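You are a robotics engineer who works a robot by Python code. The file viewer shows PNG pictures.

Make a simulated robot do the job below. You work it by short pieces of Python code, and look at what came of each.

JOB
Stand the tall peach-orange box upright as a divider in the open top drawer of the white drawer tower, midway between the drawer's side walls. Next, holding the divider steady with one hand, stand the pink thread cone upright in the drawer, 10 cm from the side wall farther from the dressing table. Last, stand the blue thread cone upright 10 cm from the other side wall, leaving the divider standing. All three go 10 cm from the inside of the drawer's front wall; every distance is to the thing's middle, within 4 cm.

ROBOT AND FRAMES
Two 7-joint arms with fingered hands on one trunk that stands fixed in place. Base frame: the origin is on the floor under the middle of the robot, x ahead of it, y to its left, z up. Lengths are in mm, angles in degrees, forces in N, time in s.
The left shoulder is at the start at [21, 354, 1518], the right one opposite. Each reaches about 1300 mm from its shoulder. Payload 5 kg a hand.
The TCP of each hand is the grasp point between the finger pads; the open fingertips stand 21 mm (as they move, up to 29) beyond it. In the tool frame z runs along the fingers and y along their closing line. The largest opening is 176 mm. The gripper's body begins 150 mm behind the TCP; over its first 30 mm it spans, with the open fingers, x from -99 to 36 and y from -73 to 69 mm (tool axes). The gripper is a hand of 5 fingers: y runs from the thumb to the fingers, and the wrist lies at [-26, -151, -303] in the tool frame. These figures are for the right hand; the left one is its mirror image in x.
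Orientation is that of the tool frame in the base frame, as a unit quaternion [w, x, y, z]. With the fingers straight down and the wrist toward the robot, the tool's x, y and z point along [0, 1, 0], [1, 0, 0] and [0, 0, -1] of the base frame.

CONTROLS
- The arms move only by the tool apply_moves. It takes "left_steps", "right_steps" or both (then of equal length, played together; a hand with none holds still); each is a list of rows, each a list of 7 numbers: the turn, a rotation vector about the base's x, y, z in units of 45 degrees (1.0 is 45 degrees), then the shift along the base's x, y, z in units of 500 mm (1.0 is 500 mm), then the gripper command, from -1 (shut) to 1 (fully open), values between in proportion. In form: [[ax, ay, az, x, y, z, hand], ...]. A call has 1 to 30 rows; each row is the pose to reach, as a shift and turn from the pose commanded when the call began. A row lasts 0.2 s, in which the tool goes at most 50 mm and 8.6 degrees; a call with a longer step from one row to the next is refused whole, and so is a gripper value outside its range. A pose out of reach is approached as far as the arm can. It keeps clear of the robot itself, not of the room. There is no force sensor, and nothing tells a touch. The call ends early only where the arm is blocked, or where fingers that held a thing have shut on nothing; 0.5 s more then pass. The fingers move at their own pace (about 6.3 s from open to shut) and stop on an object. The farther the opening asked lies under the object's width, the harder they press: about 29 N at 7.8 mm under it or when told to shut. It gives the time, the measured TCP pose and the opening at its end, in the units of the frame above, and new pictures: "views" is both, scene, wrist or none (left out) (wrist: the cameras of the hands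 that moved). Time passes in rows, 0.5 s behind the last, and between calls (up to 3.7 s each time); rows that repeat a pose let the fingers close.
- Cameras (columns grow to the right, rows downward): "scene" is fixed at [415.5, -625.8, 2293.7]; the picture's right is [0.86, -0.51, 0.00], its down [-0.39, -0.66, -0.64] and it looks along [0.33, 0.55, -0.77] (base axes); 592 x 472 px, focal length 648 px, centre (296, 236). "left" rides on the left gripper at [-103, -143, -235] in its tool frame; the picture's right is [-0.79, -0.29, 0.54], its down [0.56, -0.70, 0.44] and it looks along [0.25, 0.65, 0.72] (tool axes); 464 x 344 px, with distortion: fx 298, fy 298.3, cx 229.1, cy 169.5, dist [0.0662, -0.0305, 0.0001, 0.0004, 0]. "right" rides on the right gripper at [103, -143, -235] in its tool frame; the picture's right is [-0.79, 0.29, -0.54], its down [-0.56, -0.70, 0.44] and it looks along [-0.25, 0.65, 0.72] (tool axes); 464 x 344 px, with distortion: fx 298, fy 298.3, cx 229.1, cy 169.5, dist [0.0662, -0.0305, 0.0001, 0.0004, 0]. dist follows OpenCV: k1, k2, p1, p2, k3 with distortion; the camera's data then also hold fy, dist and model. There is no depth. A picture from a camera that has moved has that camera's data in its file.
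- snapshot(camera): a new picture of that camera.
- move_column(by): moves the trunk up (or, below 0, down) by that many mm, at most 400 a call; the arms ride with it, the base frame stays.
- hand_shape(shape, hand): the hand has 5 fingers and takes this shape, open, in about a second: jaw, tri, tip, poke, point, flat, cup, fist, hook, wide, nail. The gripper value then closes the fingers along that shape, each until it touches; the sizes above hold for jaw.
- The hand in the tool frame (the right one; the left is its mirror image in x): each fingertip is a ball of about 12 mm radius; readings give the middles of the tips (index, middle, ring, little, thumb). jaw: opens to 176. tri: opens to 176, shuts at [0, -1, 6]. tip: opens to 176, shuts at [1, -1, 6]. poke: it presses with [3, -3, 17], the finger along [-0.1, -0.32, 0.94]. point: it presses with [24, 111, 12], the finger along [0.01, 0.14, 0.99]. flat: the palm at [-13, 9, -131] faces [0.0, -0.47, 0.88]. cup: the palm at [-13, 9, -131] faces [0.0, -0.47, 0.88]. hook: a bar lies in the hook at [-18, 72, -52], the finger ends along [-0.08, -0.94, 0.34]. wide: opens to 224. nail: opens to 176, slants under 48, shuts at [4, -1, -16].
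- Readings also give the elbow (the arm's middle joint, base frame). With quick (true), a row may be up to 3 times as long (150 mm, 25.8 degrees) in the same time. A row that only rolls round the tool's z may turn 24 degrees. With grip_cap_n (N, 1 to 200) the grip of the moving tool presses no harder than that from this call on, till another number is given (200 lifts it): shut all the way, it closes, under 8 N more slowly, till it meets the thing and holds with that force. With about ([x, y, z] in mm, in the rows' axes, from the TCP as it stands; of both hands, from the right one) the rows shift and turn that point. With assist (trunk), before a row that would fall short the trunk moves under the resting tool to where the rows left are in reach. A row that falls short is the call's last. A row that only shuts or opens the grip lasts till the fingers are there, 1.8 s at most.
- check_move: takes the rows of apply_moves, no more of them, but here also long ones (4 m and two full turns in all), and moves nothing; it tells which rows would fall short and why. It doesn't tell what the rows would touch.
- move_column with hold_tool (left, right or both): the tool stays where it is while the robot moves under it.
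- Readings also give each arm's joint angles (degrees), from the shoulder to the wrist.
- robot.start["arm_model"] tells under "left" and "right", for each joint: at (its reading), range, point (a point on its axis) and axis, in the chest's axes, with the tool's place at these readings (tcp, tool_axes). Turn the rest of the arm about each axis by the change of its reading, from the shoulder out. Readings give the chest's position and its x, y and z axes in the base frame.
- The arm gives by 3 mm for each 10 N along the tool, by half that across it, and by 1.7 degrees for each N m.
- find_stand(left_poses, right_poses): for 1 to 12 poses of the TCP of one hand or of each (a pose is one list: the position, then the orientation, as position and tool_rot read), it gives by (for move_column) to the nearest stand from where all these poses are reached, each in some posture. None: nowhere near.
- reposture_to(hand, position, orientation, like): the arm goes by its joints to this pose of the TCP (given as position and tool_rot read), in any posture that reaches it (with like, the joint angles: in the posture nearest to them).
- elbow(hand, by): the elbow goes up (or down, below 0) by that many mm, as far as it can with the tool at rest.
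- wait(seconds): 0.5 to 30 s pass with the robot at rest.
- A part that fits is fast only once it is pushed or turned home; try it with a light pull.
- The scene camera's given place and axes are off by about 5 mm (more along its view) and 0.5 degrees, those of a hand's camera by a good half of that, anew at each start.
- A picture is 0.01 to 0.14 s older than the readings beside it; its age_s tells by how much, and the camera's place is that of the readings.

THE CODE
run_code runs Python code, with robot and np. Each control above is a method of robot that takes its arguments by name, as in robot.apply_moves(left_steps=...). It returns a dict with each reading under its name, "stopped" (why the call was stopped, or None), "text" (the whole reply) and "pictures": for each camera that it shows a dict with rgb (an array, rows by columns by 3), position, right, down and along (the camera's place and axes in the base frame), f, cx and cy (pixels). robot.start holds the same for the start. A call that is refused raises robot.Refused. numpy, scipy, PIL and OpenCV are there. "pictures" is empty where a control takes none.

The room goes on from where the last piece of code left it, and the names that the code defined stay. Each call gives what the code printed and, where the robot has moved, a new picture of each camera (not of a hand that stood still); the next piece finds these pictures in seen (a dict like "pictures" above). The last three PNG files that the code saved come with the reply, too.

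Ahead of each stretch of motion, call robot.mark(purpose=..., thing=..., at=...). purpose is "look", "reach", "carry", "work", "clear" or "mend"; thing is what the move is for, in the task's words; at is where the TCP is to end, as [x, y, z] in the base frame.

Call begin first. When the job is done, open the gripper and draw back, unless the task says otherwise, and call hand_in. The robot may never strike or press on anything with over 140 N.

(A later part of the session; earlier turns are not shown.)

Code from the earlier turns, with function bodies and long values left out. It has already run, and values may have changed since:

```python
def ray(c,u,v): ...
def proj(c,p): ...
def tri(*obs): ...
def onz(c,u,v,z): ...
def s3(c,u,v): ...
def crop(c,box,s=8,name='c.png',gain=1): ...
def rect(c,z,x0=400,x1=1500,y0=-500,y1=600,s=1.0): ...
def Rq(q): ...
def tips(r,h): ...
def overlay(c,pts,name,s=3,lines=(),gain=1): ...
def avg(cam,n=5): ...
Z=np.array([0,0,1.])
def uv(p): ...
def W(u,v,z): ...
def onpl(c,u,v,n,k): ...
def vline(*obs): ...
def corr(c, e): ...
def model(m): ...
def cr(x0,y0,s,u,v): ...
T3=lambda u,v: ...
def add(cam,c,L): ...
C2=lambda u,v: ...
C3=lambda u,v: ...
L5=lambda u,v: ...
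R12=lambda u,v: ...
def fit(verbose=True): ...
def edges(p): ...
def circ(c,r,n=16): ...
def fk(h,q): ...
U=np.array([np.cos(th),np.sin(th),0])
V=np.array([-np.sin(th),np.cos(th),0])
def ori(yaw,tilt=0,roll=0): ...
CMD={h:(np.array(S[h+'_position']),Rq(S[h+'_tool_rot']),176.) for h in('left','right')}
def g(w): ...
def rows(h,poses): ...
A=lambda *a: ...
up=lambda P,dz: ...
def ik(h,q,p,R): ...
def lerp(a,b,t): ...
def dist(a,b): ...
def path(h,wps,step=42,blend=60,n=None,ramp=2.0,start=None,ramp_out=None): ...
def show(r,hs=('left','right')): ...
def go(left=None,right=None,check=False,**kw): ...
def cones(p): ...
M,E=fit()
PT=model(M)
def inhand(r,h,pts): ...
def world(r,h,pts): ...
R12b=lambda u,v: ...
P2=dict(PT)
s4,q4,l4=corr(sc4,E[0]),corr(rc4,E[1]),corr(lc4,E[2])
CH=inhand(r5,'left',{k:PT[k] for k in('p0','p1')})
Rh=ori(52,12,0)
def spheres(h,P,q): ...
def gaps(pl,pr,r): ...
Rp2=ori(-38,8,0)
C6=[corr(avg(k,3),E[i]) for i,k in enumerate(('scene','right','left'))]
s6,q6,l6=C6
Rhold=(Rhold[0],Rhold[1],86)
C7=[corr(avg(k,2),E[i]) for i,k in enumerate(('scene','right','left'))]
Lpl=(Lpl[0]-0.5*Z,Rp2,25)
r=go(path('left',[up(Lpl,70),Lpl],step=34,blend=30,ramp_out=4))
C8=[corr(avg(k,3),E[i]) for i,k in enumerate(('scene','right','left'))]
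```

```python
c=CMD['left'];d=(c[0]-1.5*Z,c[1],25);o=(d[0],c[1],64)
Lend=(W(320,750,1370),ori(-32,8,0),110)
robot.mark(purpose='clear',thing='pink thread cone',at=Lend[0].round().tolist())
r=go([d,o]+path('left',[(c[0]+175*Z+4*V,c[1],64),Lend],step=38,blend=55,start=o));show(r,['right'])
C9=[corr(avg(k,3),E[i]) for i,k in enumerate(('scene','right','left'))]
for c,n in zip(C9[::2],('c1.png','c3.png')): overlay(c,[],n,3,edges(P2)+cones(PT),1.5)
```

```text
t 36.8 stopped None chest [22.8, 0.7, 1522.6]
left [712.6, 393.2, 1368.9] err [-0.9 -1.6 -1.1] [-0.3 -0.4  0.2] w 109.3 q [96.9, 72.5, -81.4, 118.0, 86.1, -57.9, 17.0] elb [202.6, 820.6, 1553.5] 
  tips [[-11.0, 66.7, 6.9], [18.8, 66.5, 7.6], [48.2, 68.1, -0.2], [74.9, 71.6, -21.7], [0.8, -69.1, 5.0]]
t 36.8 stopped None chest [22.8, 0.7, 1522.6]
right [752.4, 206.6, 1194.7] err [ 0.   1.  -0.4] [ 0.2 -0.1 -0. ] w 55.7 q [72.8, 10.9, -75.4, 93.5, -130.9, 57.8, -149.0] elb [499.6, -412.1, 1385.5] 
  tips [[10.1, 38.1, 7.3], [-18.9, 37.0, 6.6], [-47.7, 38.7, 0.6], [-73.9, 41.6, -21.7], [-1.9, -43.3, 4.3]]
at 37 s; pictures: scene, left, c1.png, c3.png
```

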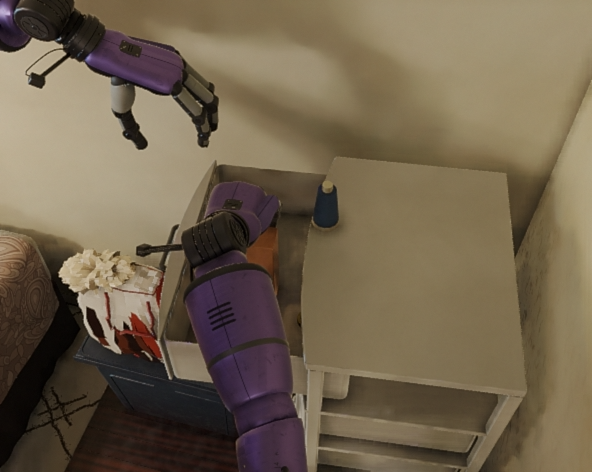

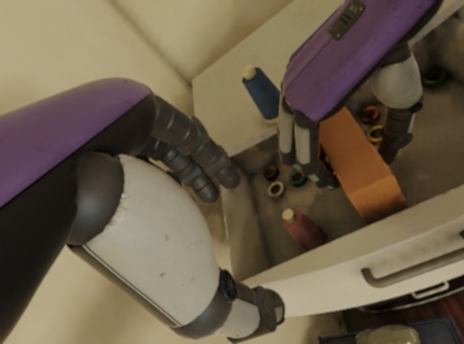

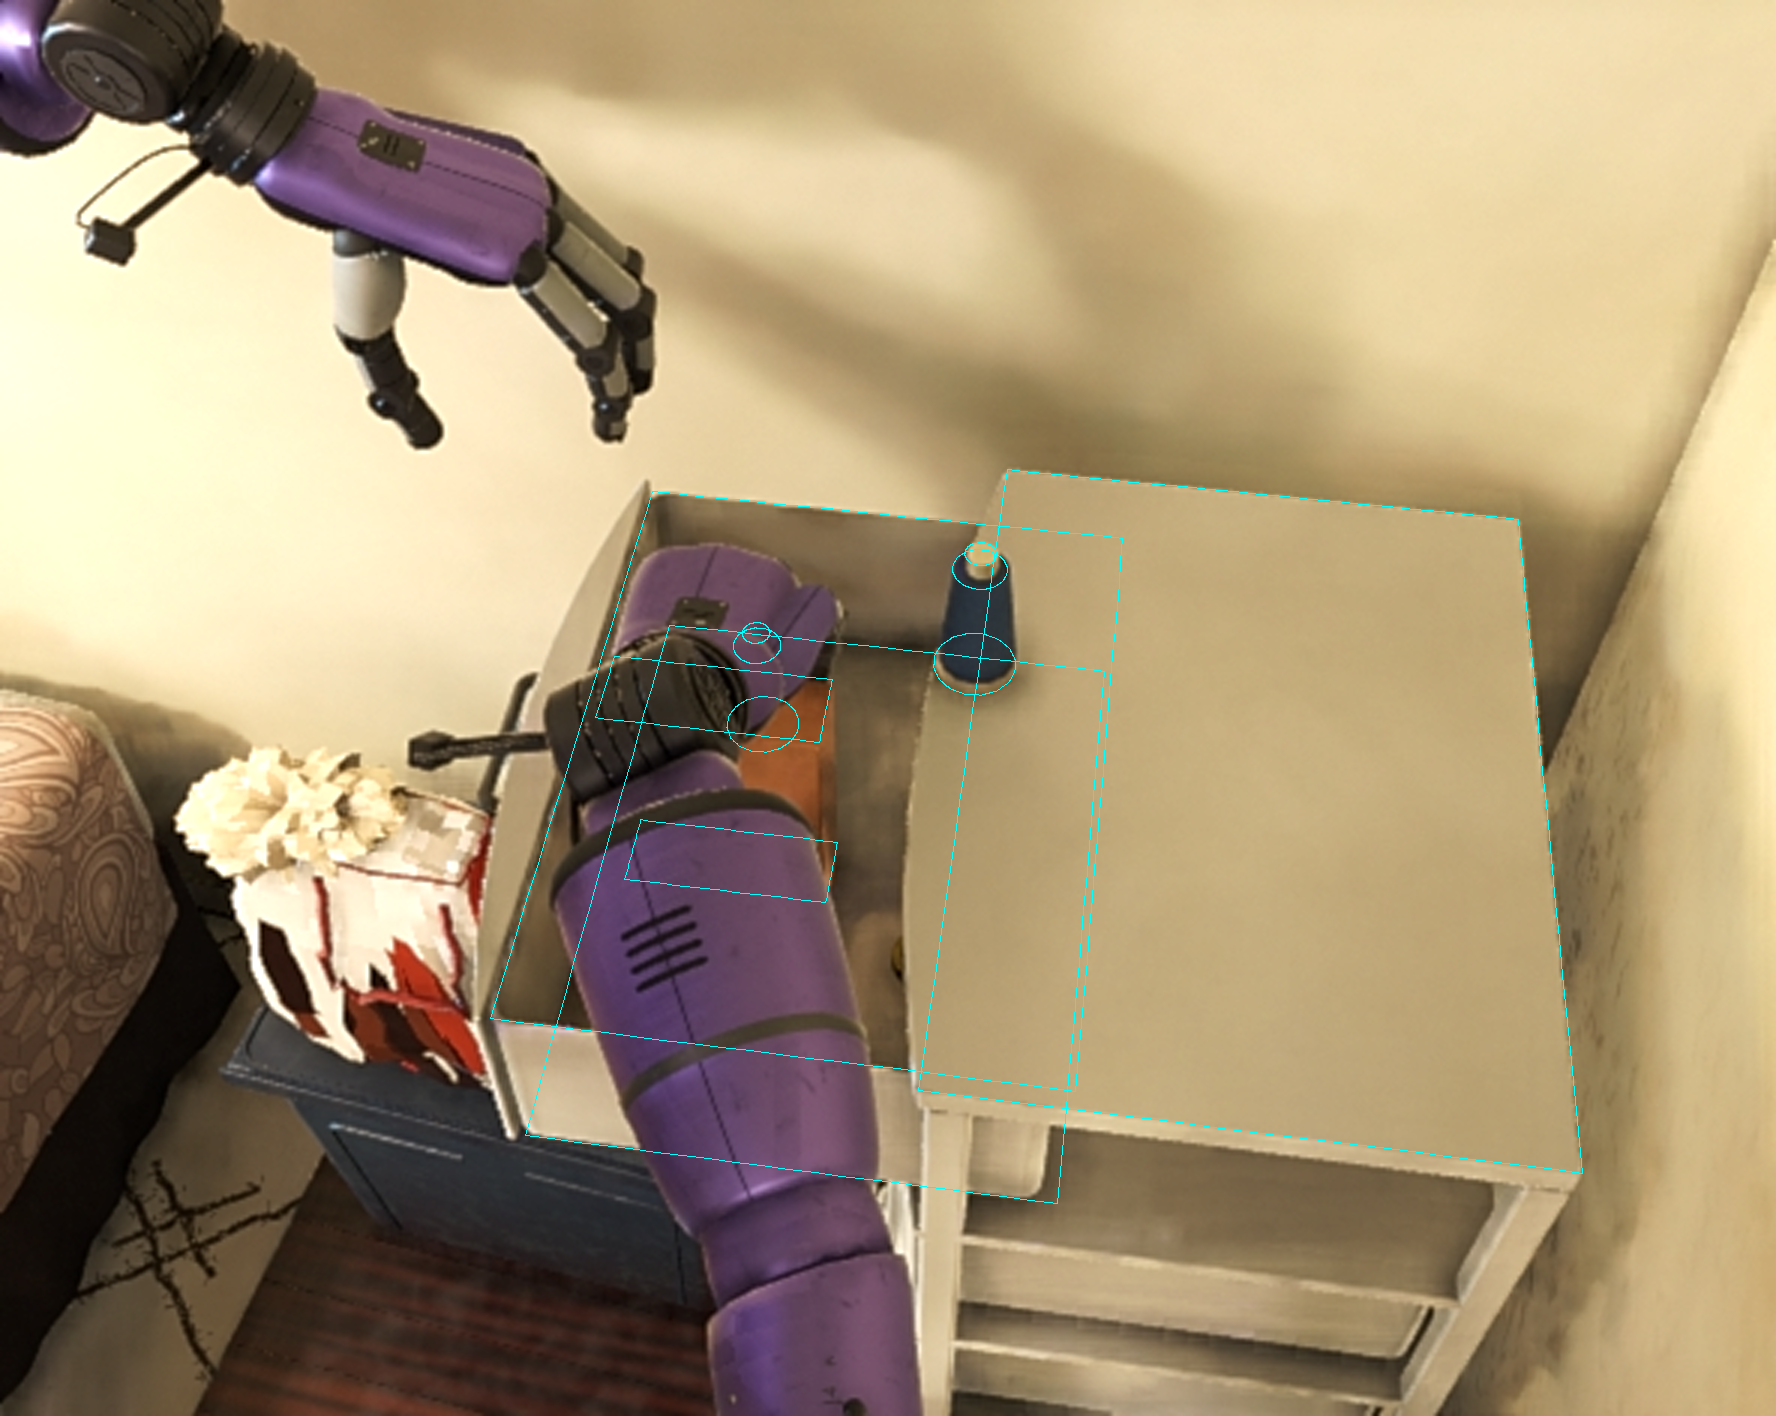

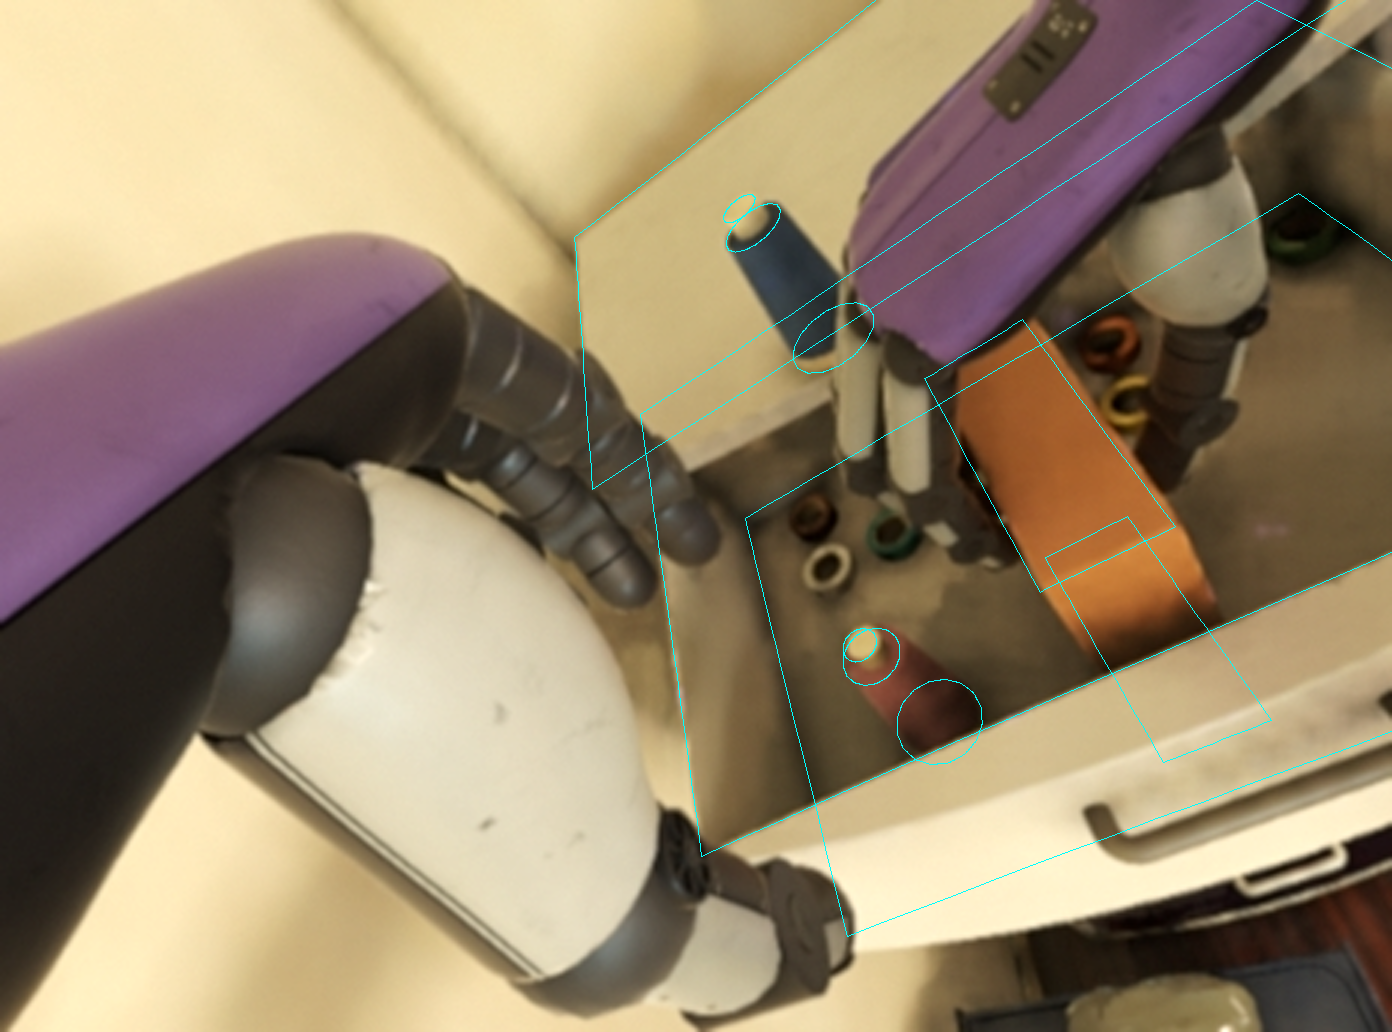

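```python
c=CMD['right'];o=(c[0],c[1],84);top=(c[0]+75*Z+8*U,c[1],84)
Rb=ori(40,3,0)
Rbl=(PT['q0']+74*Z-Rb.apply([-4,0.5,6]),Rb,84)
pr1=[o]+path('right',[top],step=36,start=o)
pr2=path('right',[(W(515,618,1385),lerp(top,Rbl,.4)[1],84),up(Rbl,75)],step=40,blend=55,start=top)
gg=gaps([CMD['left']],pr1+pr2,r);print(gg)
def conegap(P,b):
    out=[]
    for p,s in spheres('right',P,r['right_joint angles'])[:13]:
        z=np.clip(p[2]-b[2],0,105);out.append(np.linalg.norm(p-b-z*Z)-s-(30-z*.14))
    return round(min(out))
cg=[conegap(P,PT['q0']) for P in pr2];print(cg)
assert min(gg)>25 and min(cg)>15
robot.mark(purpose='clear',thing='divider (tall peach-orange box)',at=top[0].round().tolist())
r=go(None,pr1)
robot.mark(purpose='reach',thing='blue thread cone',at=Rbl[0].round().tolist())
r=go(None,pr2)
C10=[corr(avg(k,3),E[i]) for i,k in enumerate(('scene','right','left'))]
for c,n in zip(C10[1:],('c2.png','c3.png')): overlay(c,[],n,3,edges(P2)+cones(PT),1.4)
```

```text
[95, 93, 91, 83, 81, 82, 87, 87, 103, 131, 162, 195, 209, 209]
[69, 66, 66, 67, 51, 35, 33, 40, 35]
t 39.2 stopped None chest [22.6, 0.8, 1522.6]
right [760.7, 199.8, 1269.5] err [ 2.  -0.9 -0.6] [ 0.1 -0.1 -0. ] w 82.9 q [78.1, 11.0, -73.2, 93.5, -125.3, 60.9, -149.9] elb [509.9, -414.8, 1431.9] 
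  tips [[10.8, 53.9, 6.9], [-18.4, 53.7, 7.8], [-47.8, 54.7, -0.1], [-74.0, 58.4, -22.2], [-0.7, -56.3, 5.2]]
t 41.5 stopped None chest [22.3, 0.5, 1522.6]
right [939.2, 148.5, 1377.0] err [-0.1 -0.  -0.3] [-0.   0.1 -0.1] w 82.9 q [91.5, -0.6, -69.2, 55.1, -111.4, 68.5, -165.6] elb [520.9, -315.1, 1545.8] 
  tips [[10.8, 53.9, 6.9], [-18.4, 53.7, 7.8], [-47.8, 54.7, -0.1], [-74.0, 58.4, -22.2], [-0.7, -56.3, 5.2]]
at 41 s; pictures: scene, right, c2.png, c3.png
```

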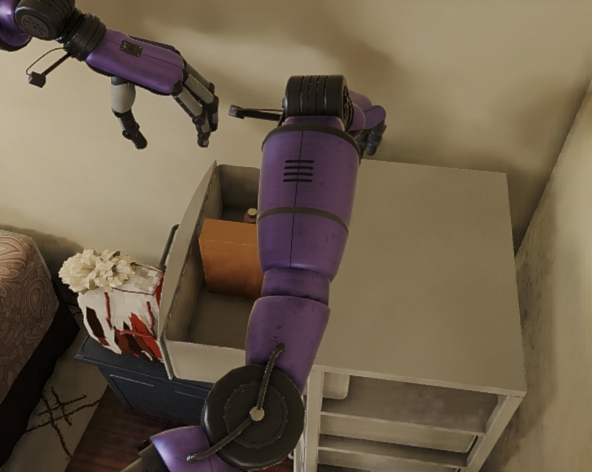

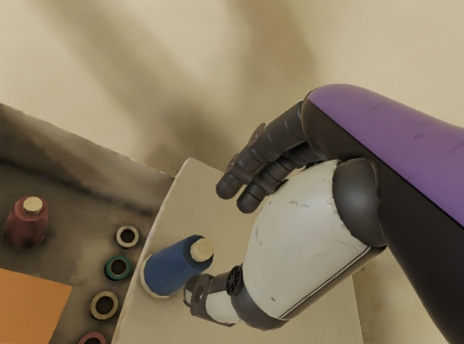

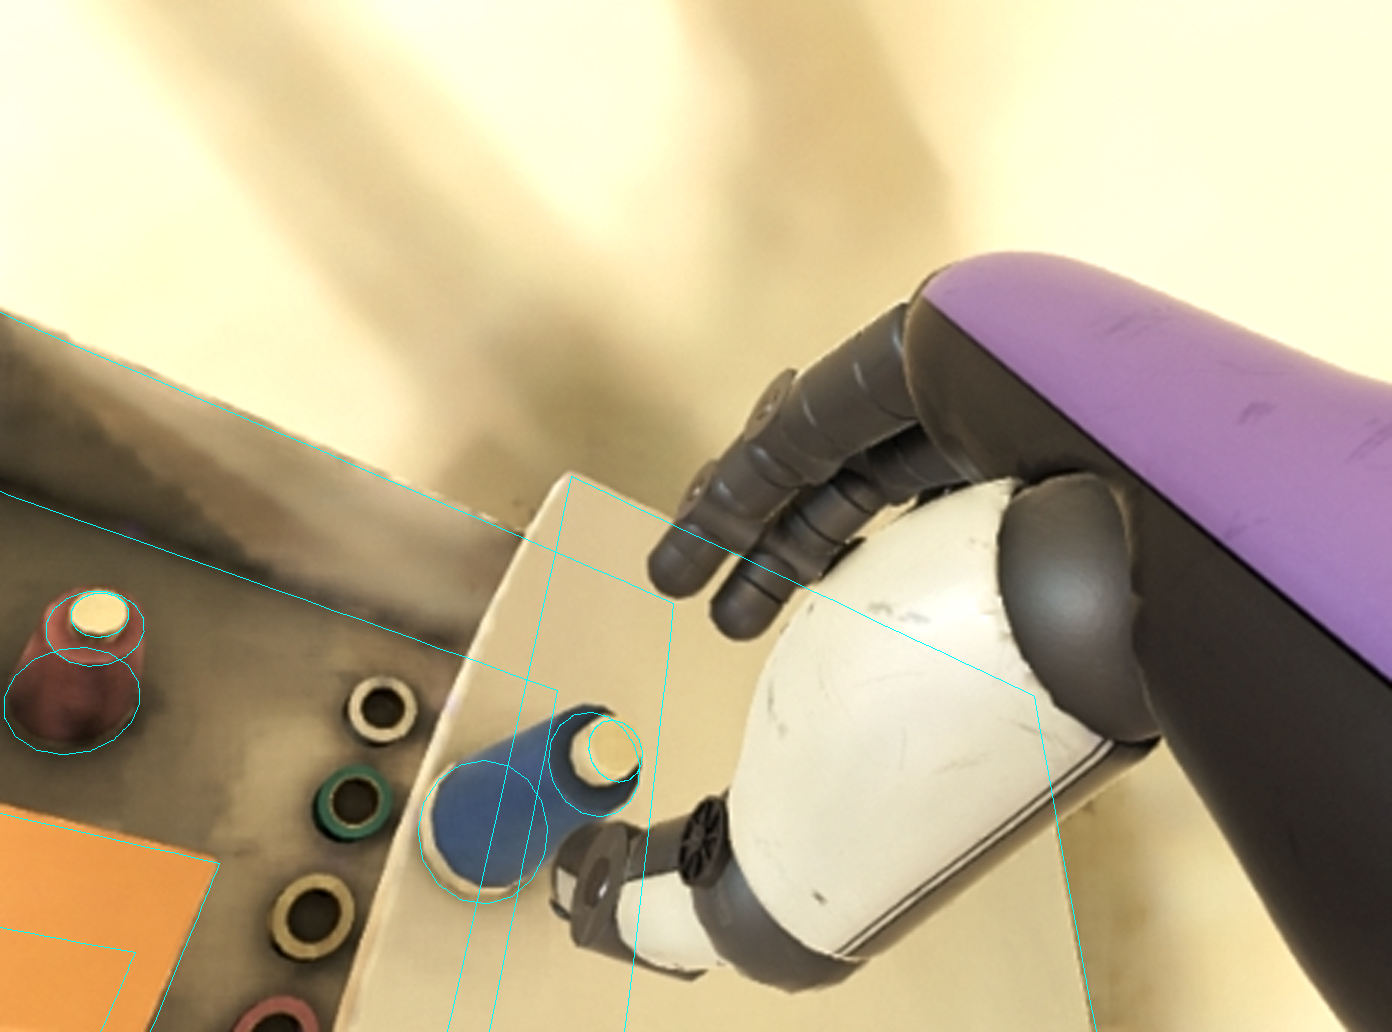

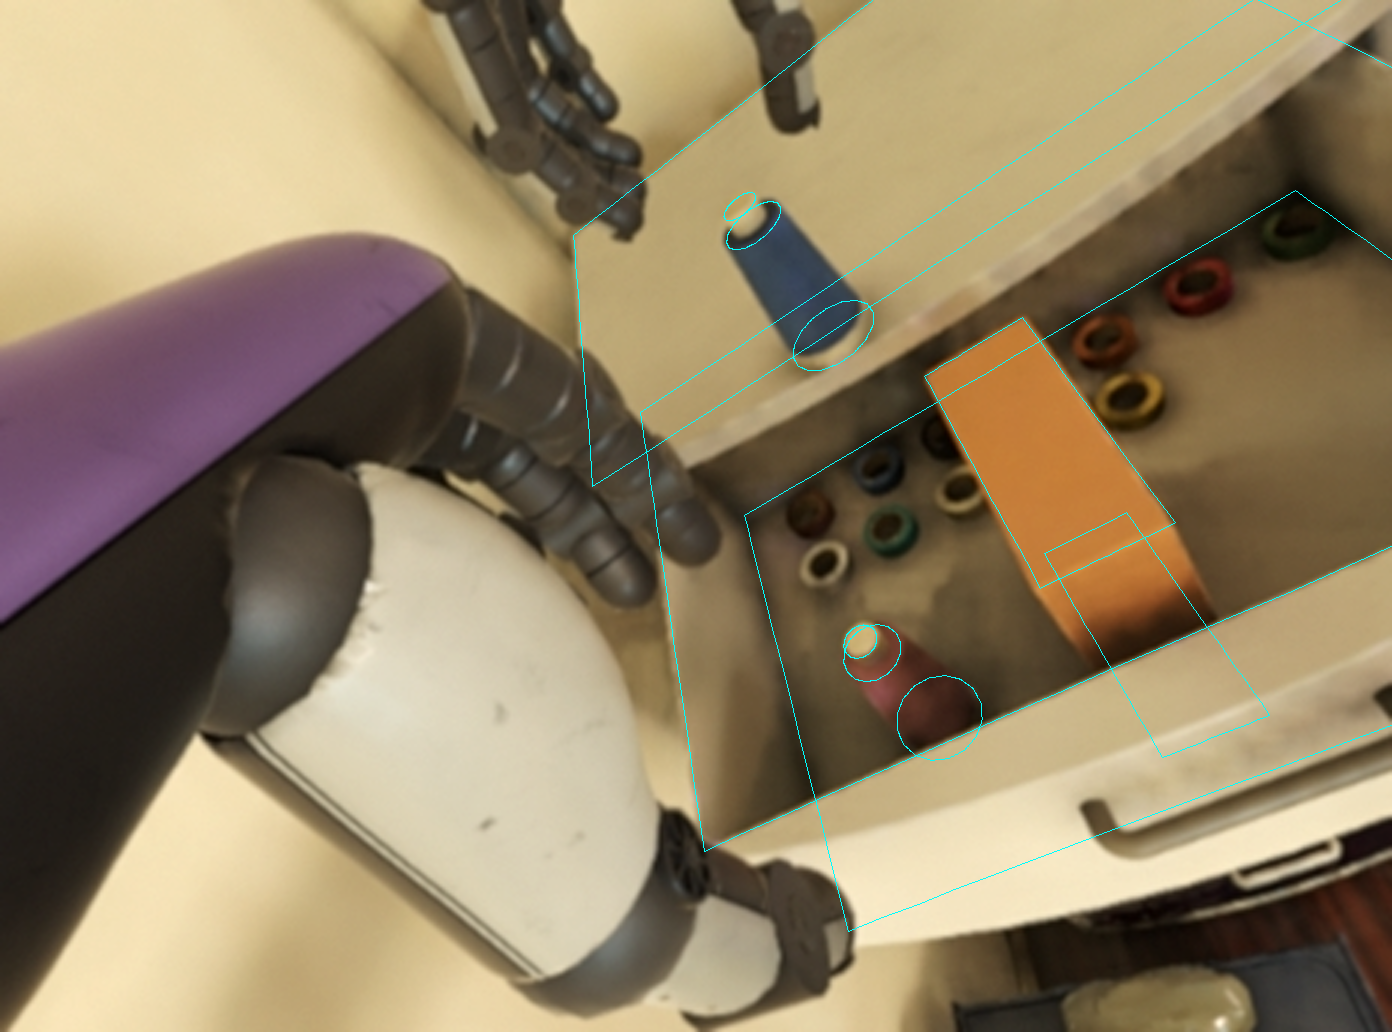

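```python
PT['q0']=PT['q0']+1.5*V;PT['q1']=PT['q1']+1.5*V
Rbl=(PT['q0']+73*Z-Rb.apply([-4,0.5,6]),Rb,72)
r=go(None,path('right',[Rbl],step=28)+[(Rbl[0],Rb,25)],grip_cap_n=12);r11=r
QH=inhand(r,'right',{k:PT[k] for k in('q0','q1')});print(QH)
C11=[corr(avg(k,2),E[i]) for i,k in enumerate(('scene','right','left'))]
for c,n in zip(C11[1:],('c2.png','c3.png')): overlay(c,[],n,3,cones(PT),1.3)
```

```text
t 44.3 stopped None chest [22.6, 0.8, 1522.8]
right [941.9, 151.9, 1301.0] err [ 1.7  2.2 -0.3] [-0.  -0.4  0. ] w 33.7 q [90.1, 1.5, -78.2, 57.8, -108.7, 60.8, -162.4] elb [519.6, -330.5, 1531.1] 
  tips [[10.0, 26.8, 8.0], [-19.5, 28.7, 7.3], [-48.5, 22.3, 1.6], [-74.9, 26.2, -21.5], [0.3, -34.4, 4.8]]
{'q0': array([-4.2858828 , -6.36787216, 78.41418714]), 'q1': array([ -4.7726205 ,   0.14583696, -35.41252623])}
at 44 s; pictures: scene, right, c2.png, c3.png
```

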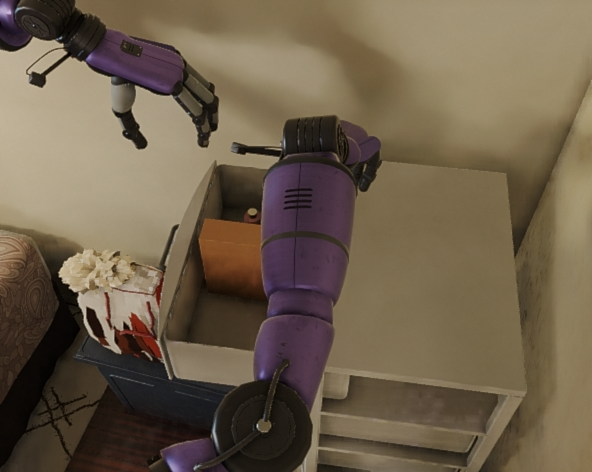

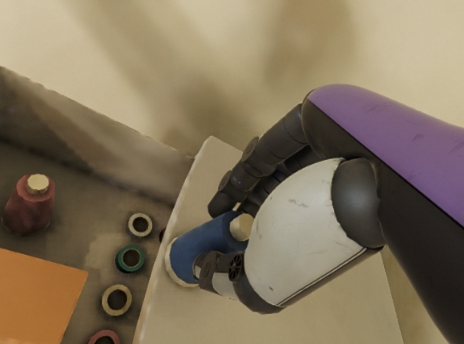

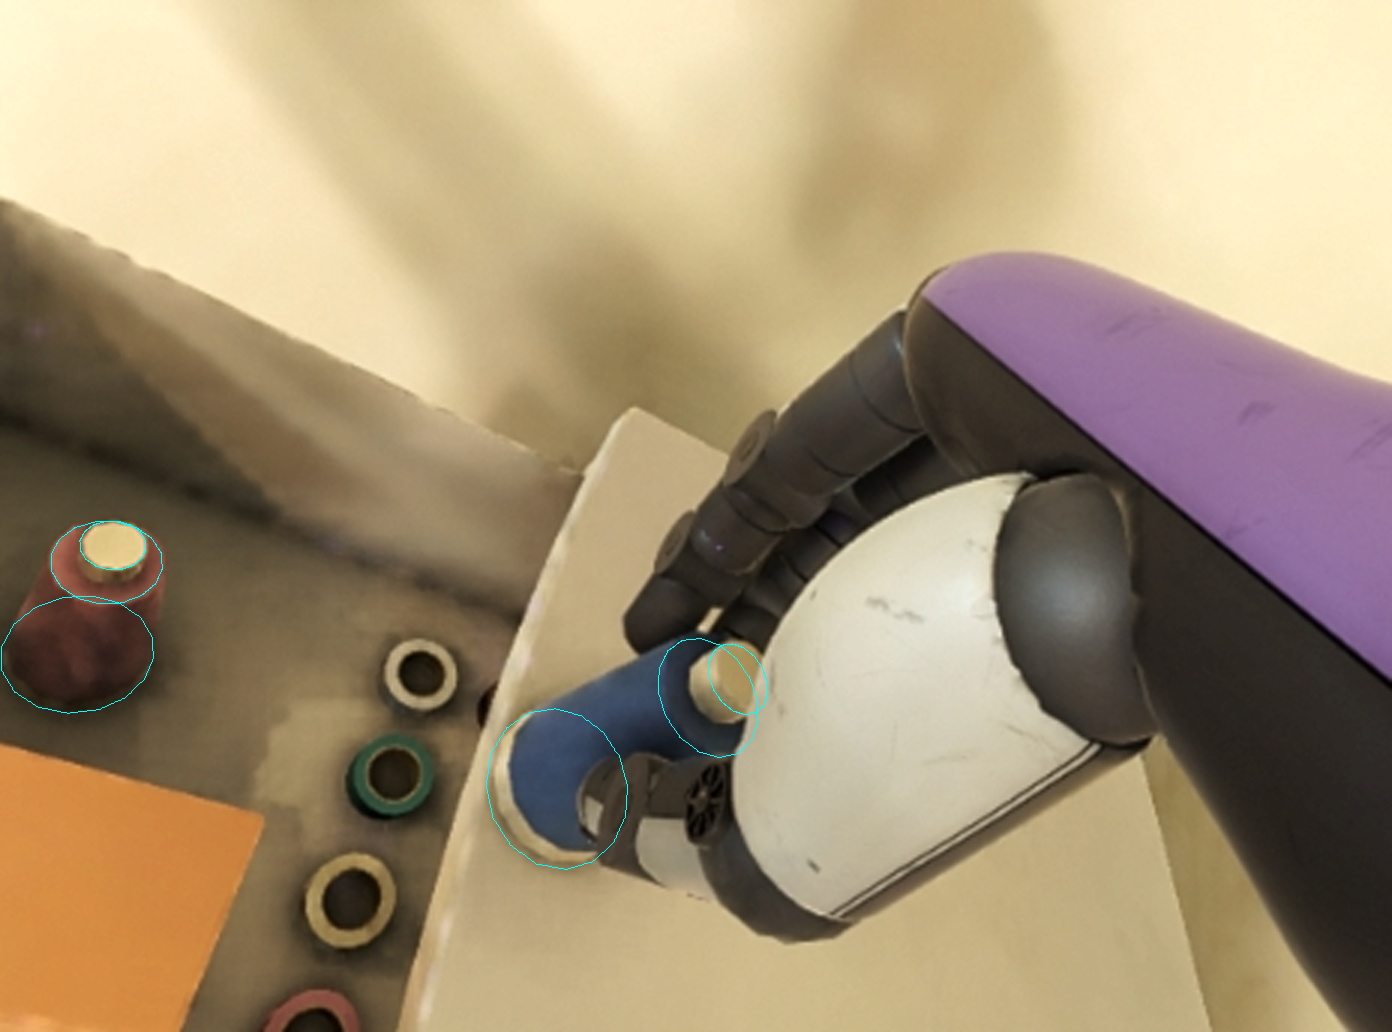

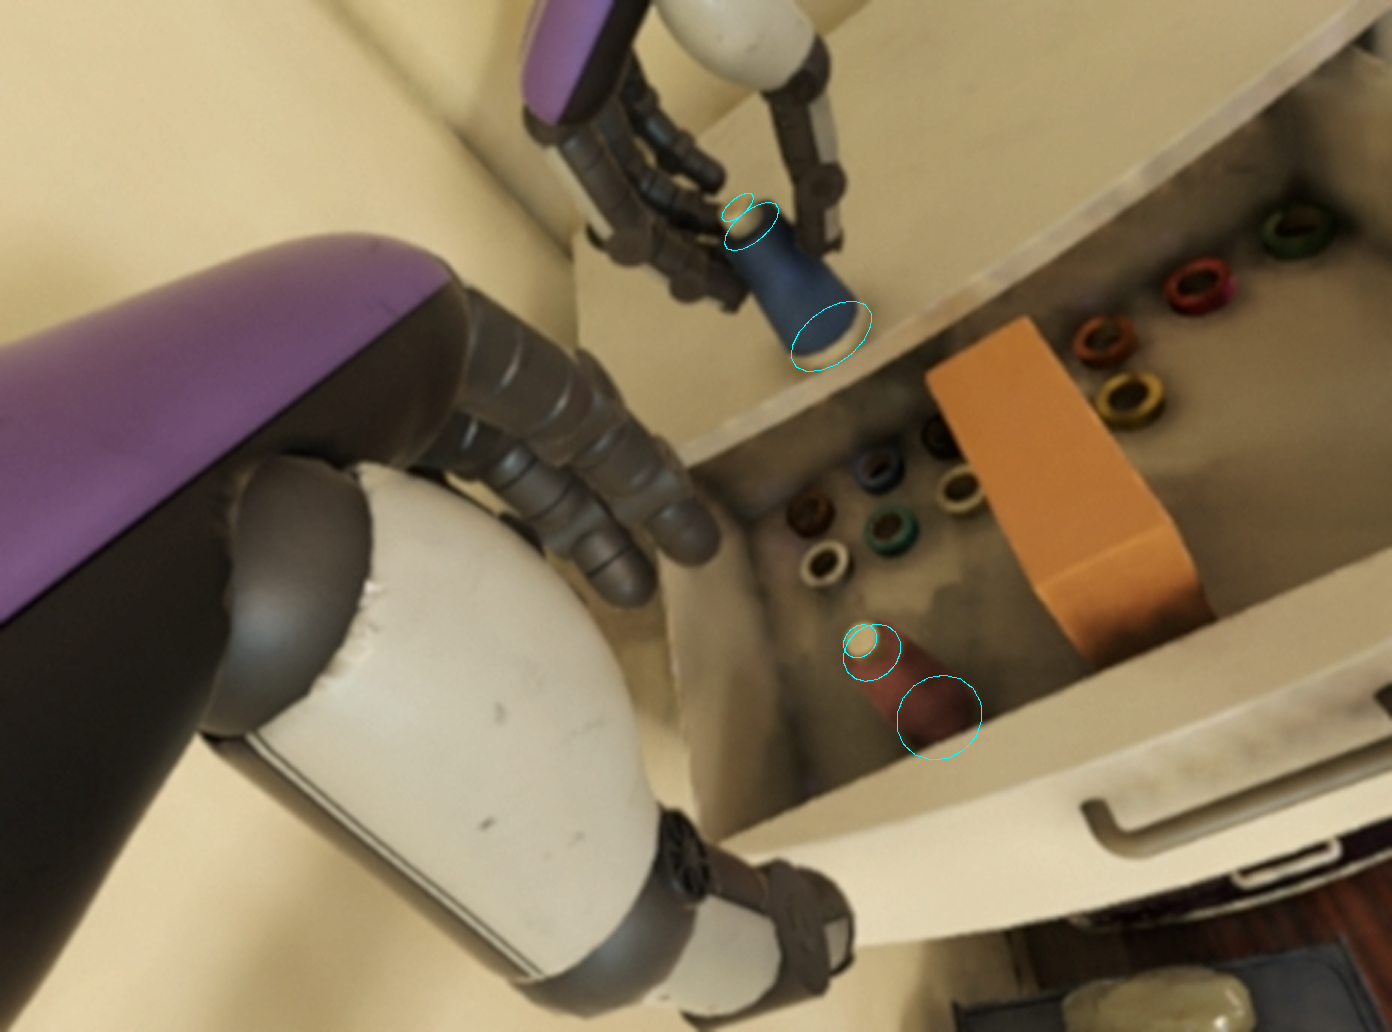

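```python
c=CMD['right'];off=c[0]-PT['q0']
Rpl=(W(475,479,1037)+off,Rb,25)
robot.mark(purpose='carry',thing='blue thread cone',at=Rpl[0].round().tolist())
pr=path('right',[up(c,60),(W(585,560,1360),Rb,25),up(Rpl,225),Rpl],step=36,blend=[25,50,45],ramp_out=4)
print([uv(p[0]).round() for p in pr])
r=go(None,pr);r12=r
PT.update(world(r,'right',QH));print(uv(PT['q0']),uv(PT['q1']))
C12=[corr(avg(k,2),E[i]) for i,k in enumerate(('scene','right','left'))]
for c,n in zip(C12[1:],('c2.png','c3.png')): overlay(c,[],n,3,edges(P2)+cones(PT),1.5)
```

```text
[array([ 650.,  696., 1312.]), array([ 650.,  696., 1339.]), array([ 640.,  677., 1361.]), array([ 626.,  646., 1361.]), array([ 611.,  615., 1360.]), array([ 595.,  585., 1360.]), array([ 575.,  558., 1358.]), array([ 549.,  535., 1354.]), array([ 522.,  515., 1350.]), array([ 494.,  496., 1343.]), array([ 475.,  482., 1321.]), array([ 471.,  479., 1287.]), array([ 471.,  479., 1253.]), array([ 471.,  479., 1219.]), array([ 471.,  479., 1184.]), array([ 471.,  479., 1154.]), array([ 471.,  479., 1133.]), array([ 471.,  479., 1120.]), array([ 471.,  479., 1116.])]
t 48.3 stopped None chest [22.1, 0.4, 1522.9]
right [666.4, 88.0, 1115.2] err [ 0.5 -0.3 -0.8] [ 0.  -0.3  0. ] w 34.0 q [78.2, 21.0, -89.6, 109.9, -135.2, 65.0, -123.8] elb [487.8, -499.3, 1427.1] 
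  tips [[10.8, 27.5, 7.5], [-19.5, 28.7, 7.3], [-47.7, 22.2, 1.4], [-74.9, 26.2, -21.5], [0.5, -33.0, 5.8]]
[ 475.5  476.3 1036.6] [ 475.7  476.3 1150.6]
at 48 s; pictures: scene, right, c2.png, c3.png
```

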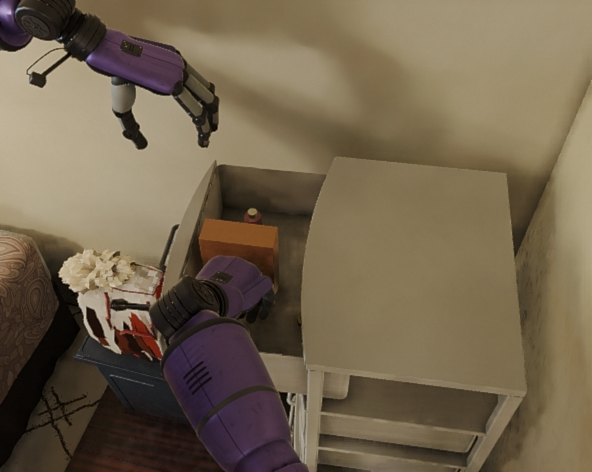

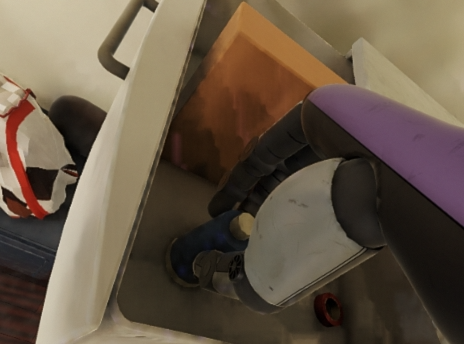

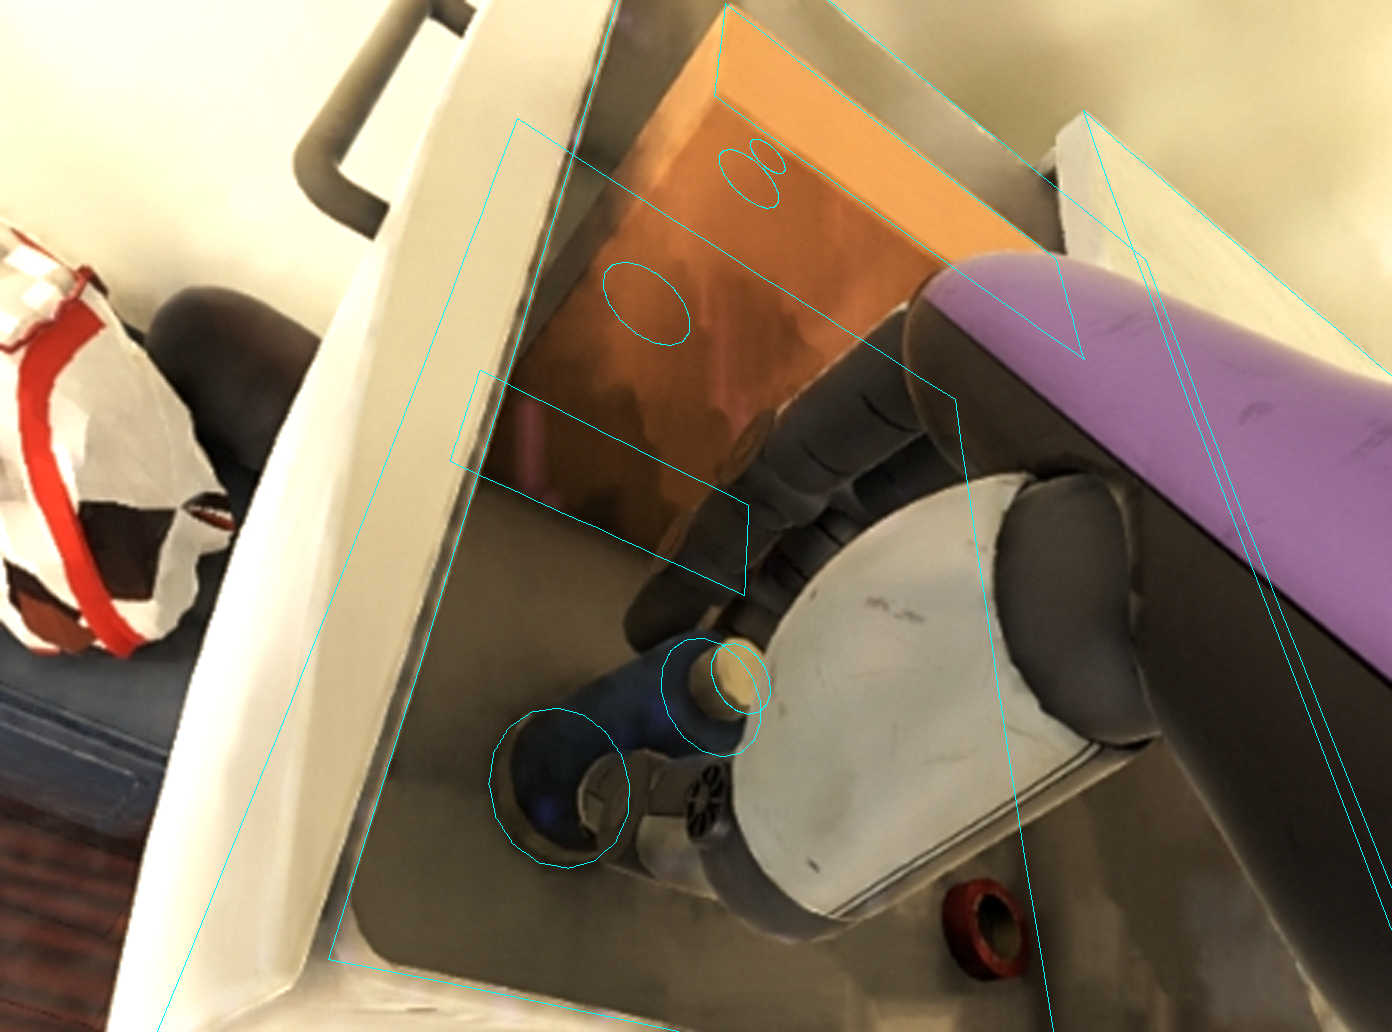

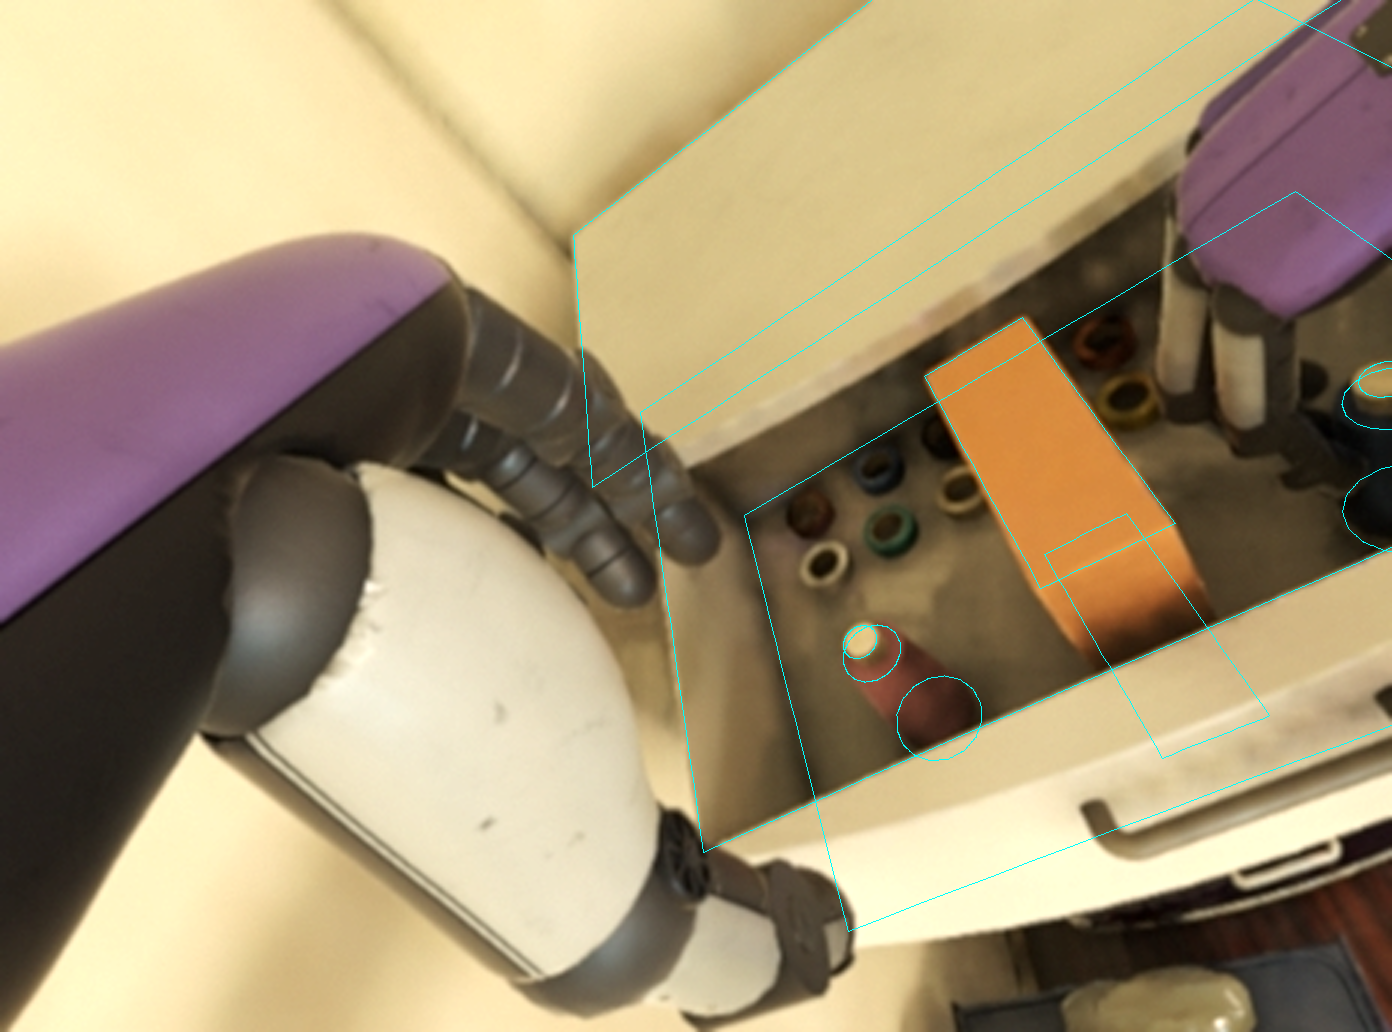

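```python
c=CMD['right'];o=(c[0],c[1],64)
Rend=(W(520,270,1370),ori(40,5,0),110)
robot.mark(purpose='clear',thing='blue thread cone',at=Rend[0].round().tolist())
r=go(None,[o]+path('right',[(c[0]+190*Z,c[1],64),Rend],step=38,blend=55,start=o))
C13=[corr(avg(k,3),E[i]) for i,k in enumerate(('scene','right','left'))]
for c,n in zip(C13,('c1.png','c2.png','c3.png')): overlay(c,[],n,3,edges(P2)+cones(PT),1.5)
bc=uv(np.mean([v for k,v in P2.items() if k[0]=='b'],0))
for n,p in (('divider',bc),('pink',uv(PT['p0'])),('blue',uv(PT['q0']))):
    print(n,'front',round(p[0]-M['ud']),'far wall',round(M['vc']+M['dw']-p[1]),'near wall',round(p[1]-M['vc']+M['dw']))
```

```text
t 52.8 stopped None chest [22.1, -0.3, 1524.4]
right [575.6, -108.7, 1369.0] err [-0.5 -1.9 -1. ] [0.2 0.1 0. ] w 109.2 q [92.8, 45.9, -72.2, 133.1, -107.3, 74.6, -130.2] elb [392.8, -685.2, 1552.9] 
  tips [[10.3, 67.9, 7.3], [-19.9, 66.8, 7.4], [-48.3, 68.5, 1.3], [-74.2, 71.9, -21.4], [-0.3, -69.6, 5.1]]
divider front 103 far wall 245 near wall 249
pink front 103 far wall 106 near wall 388
blue front 103 far wall 395 near wall 99
at 53 s; pictures: scene, right, c1.png, c2.png, c3.png
```

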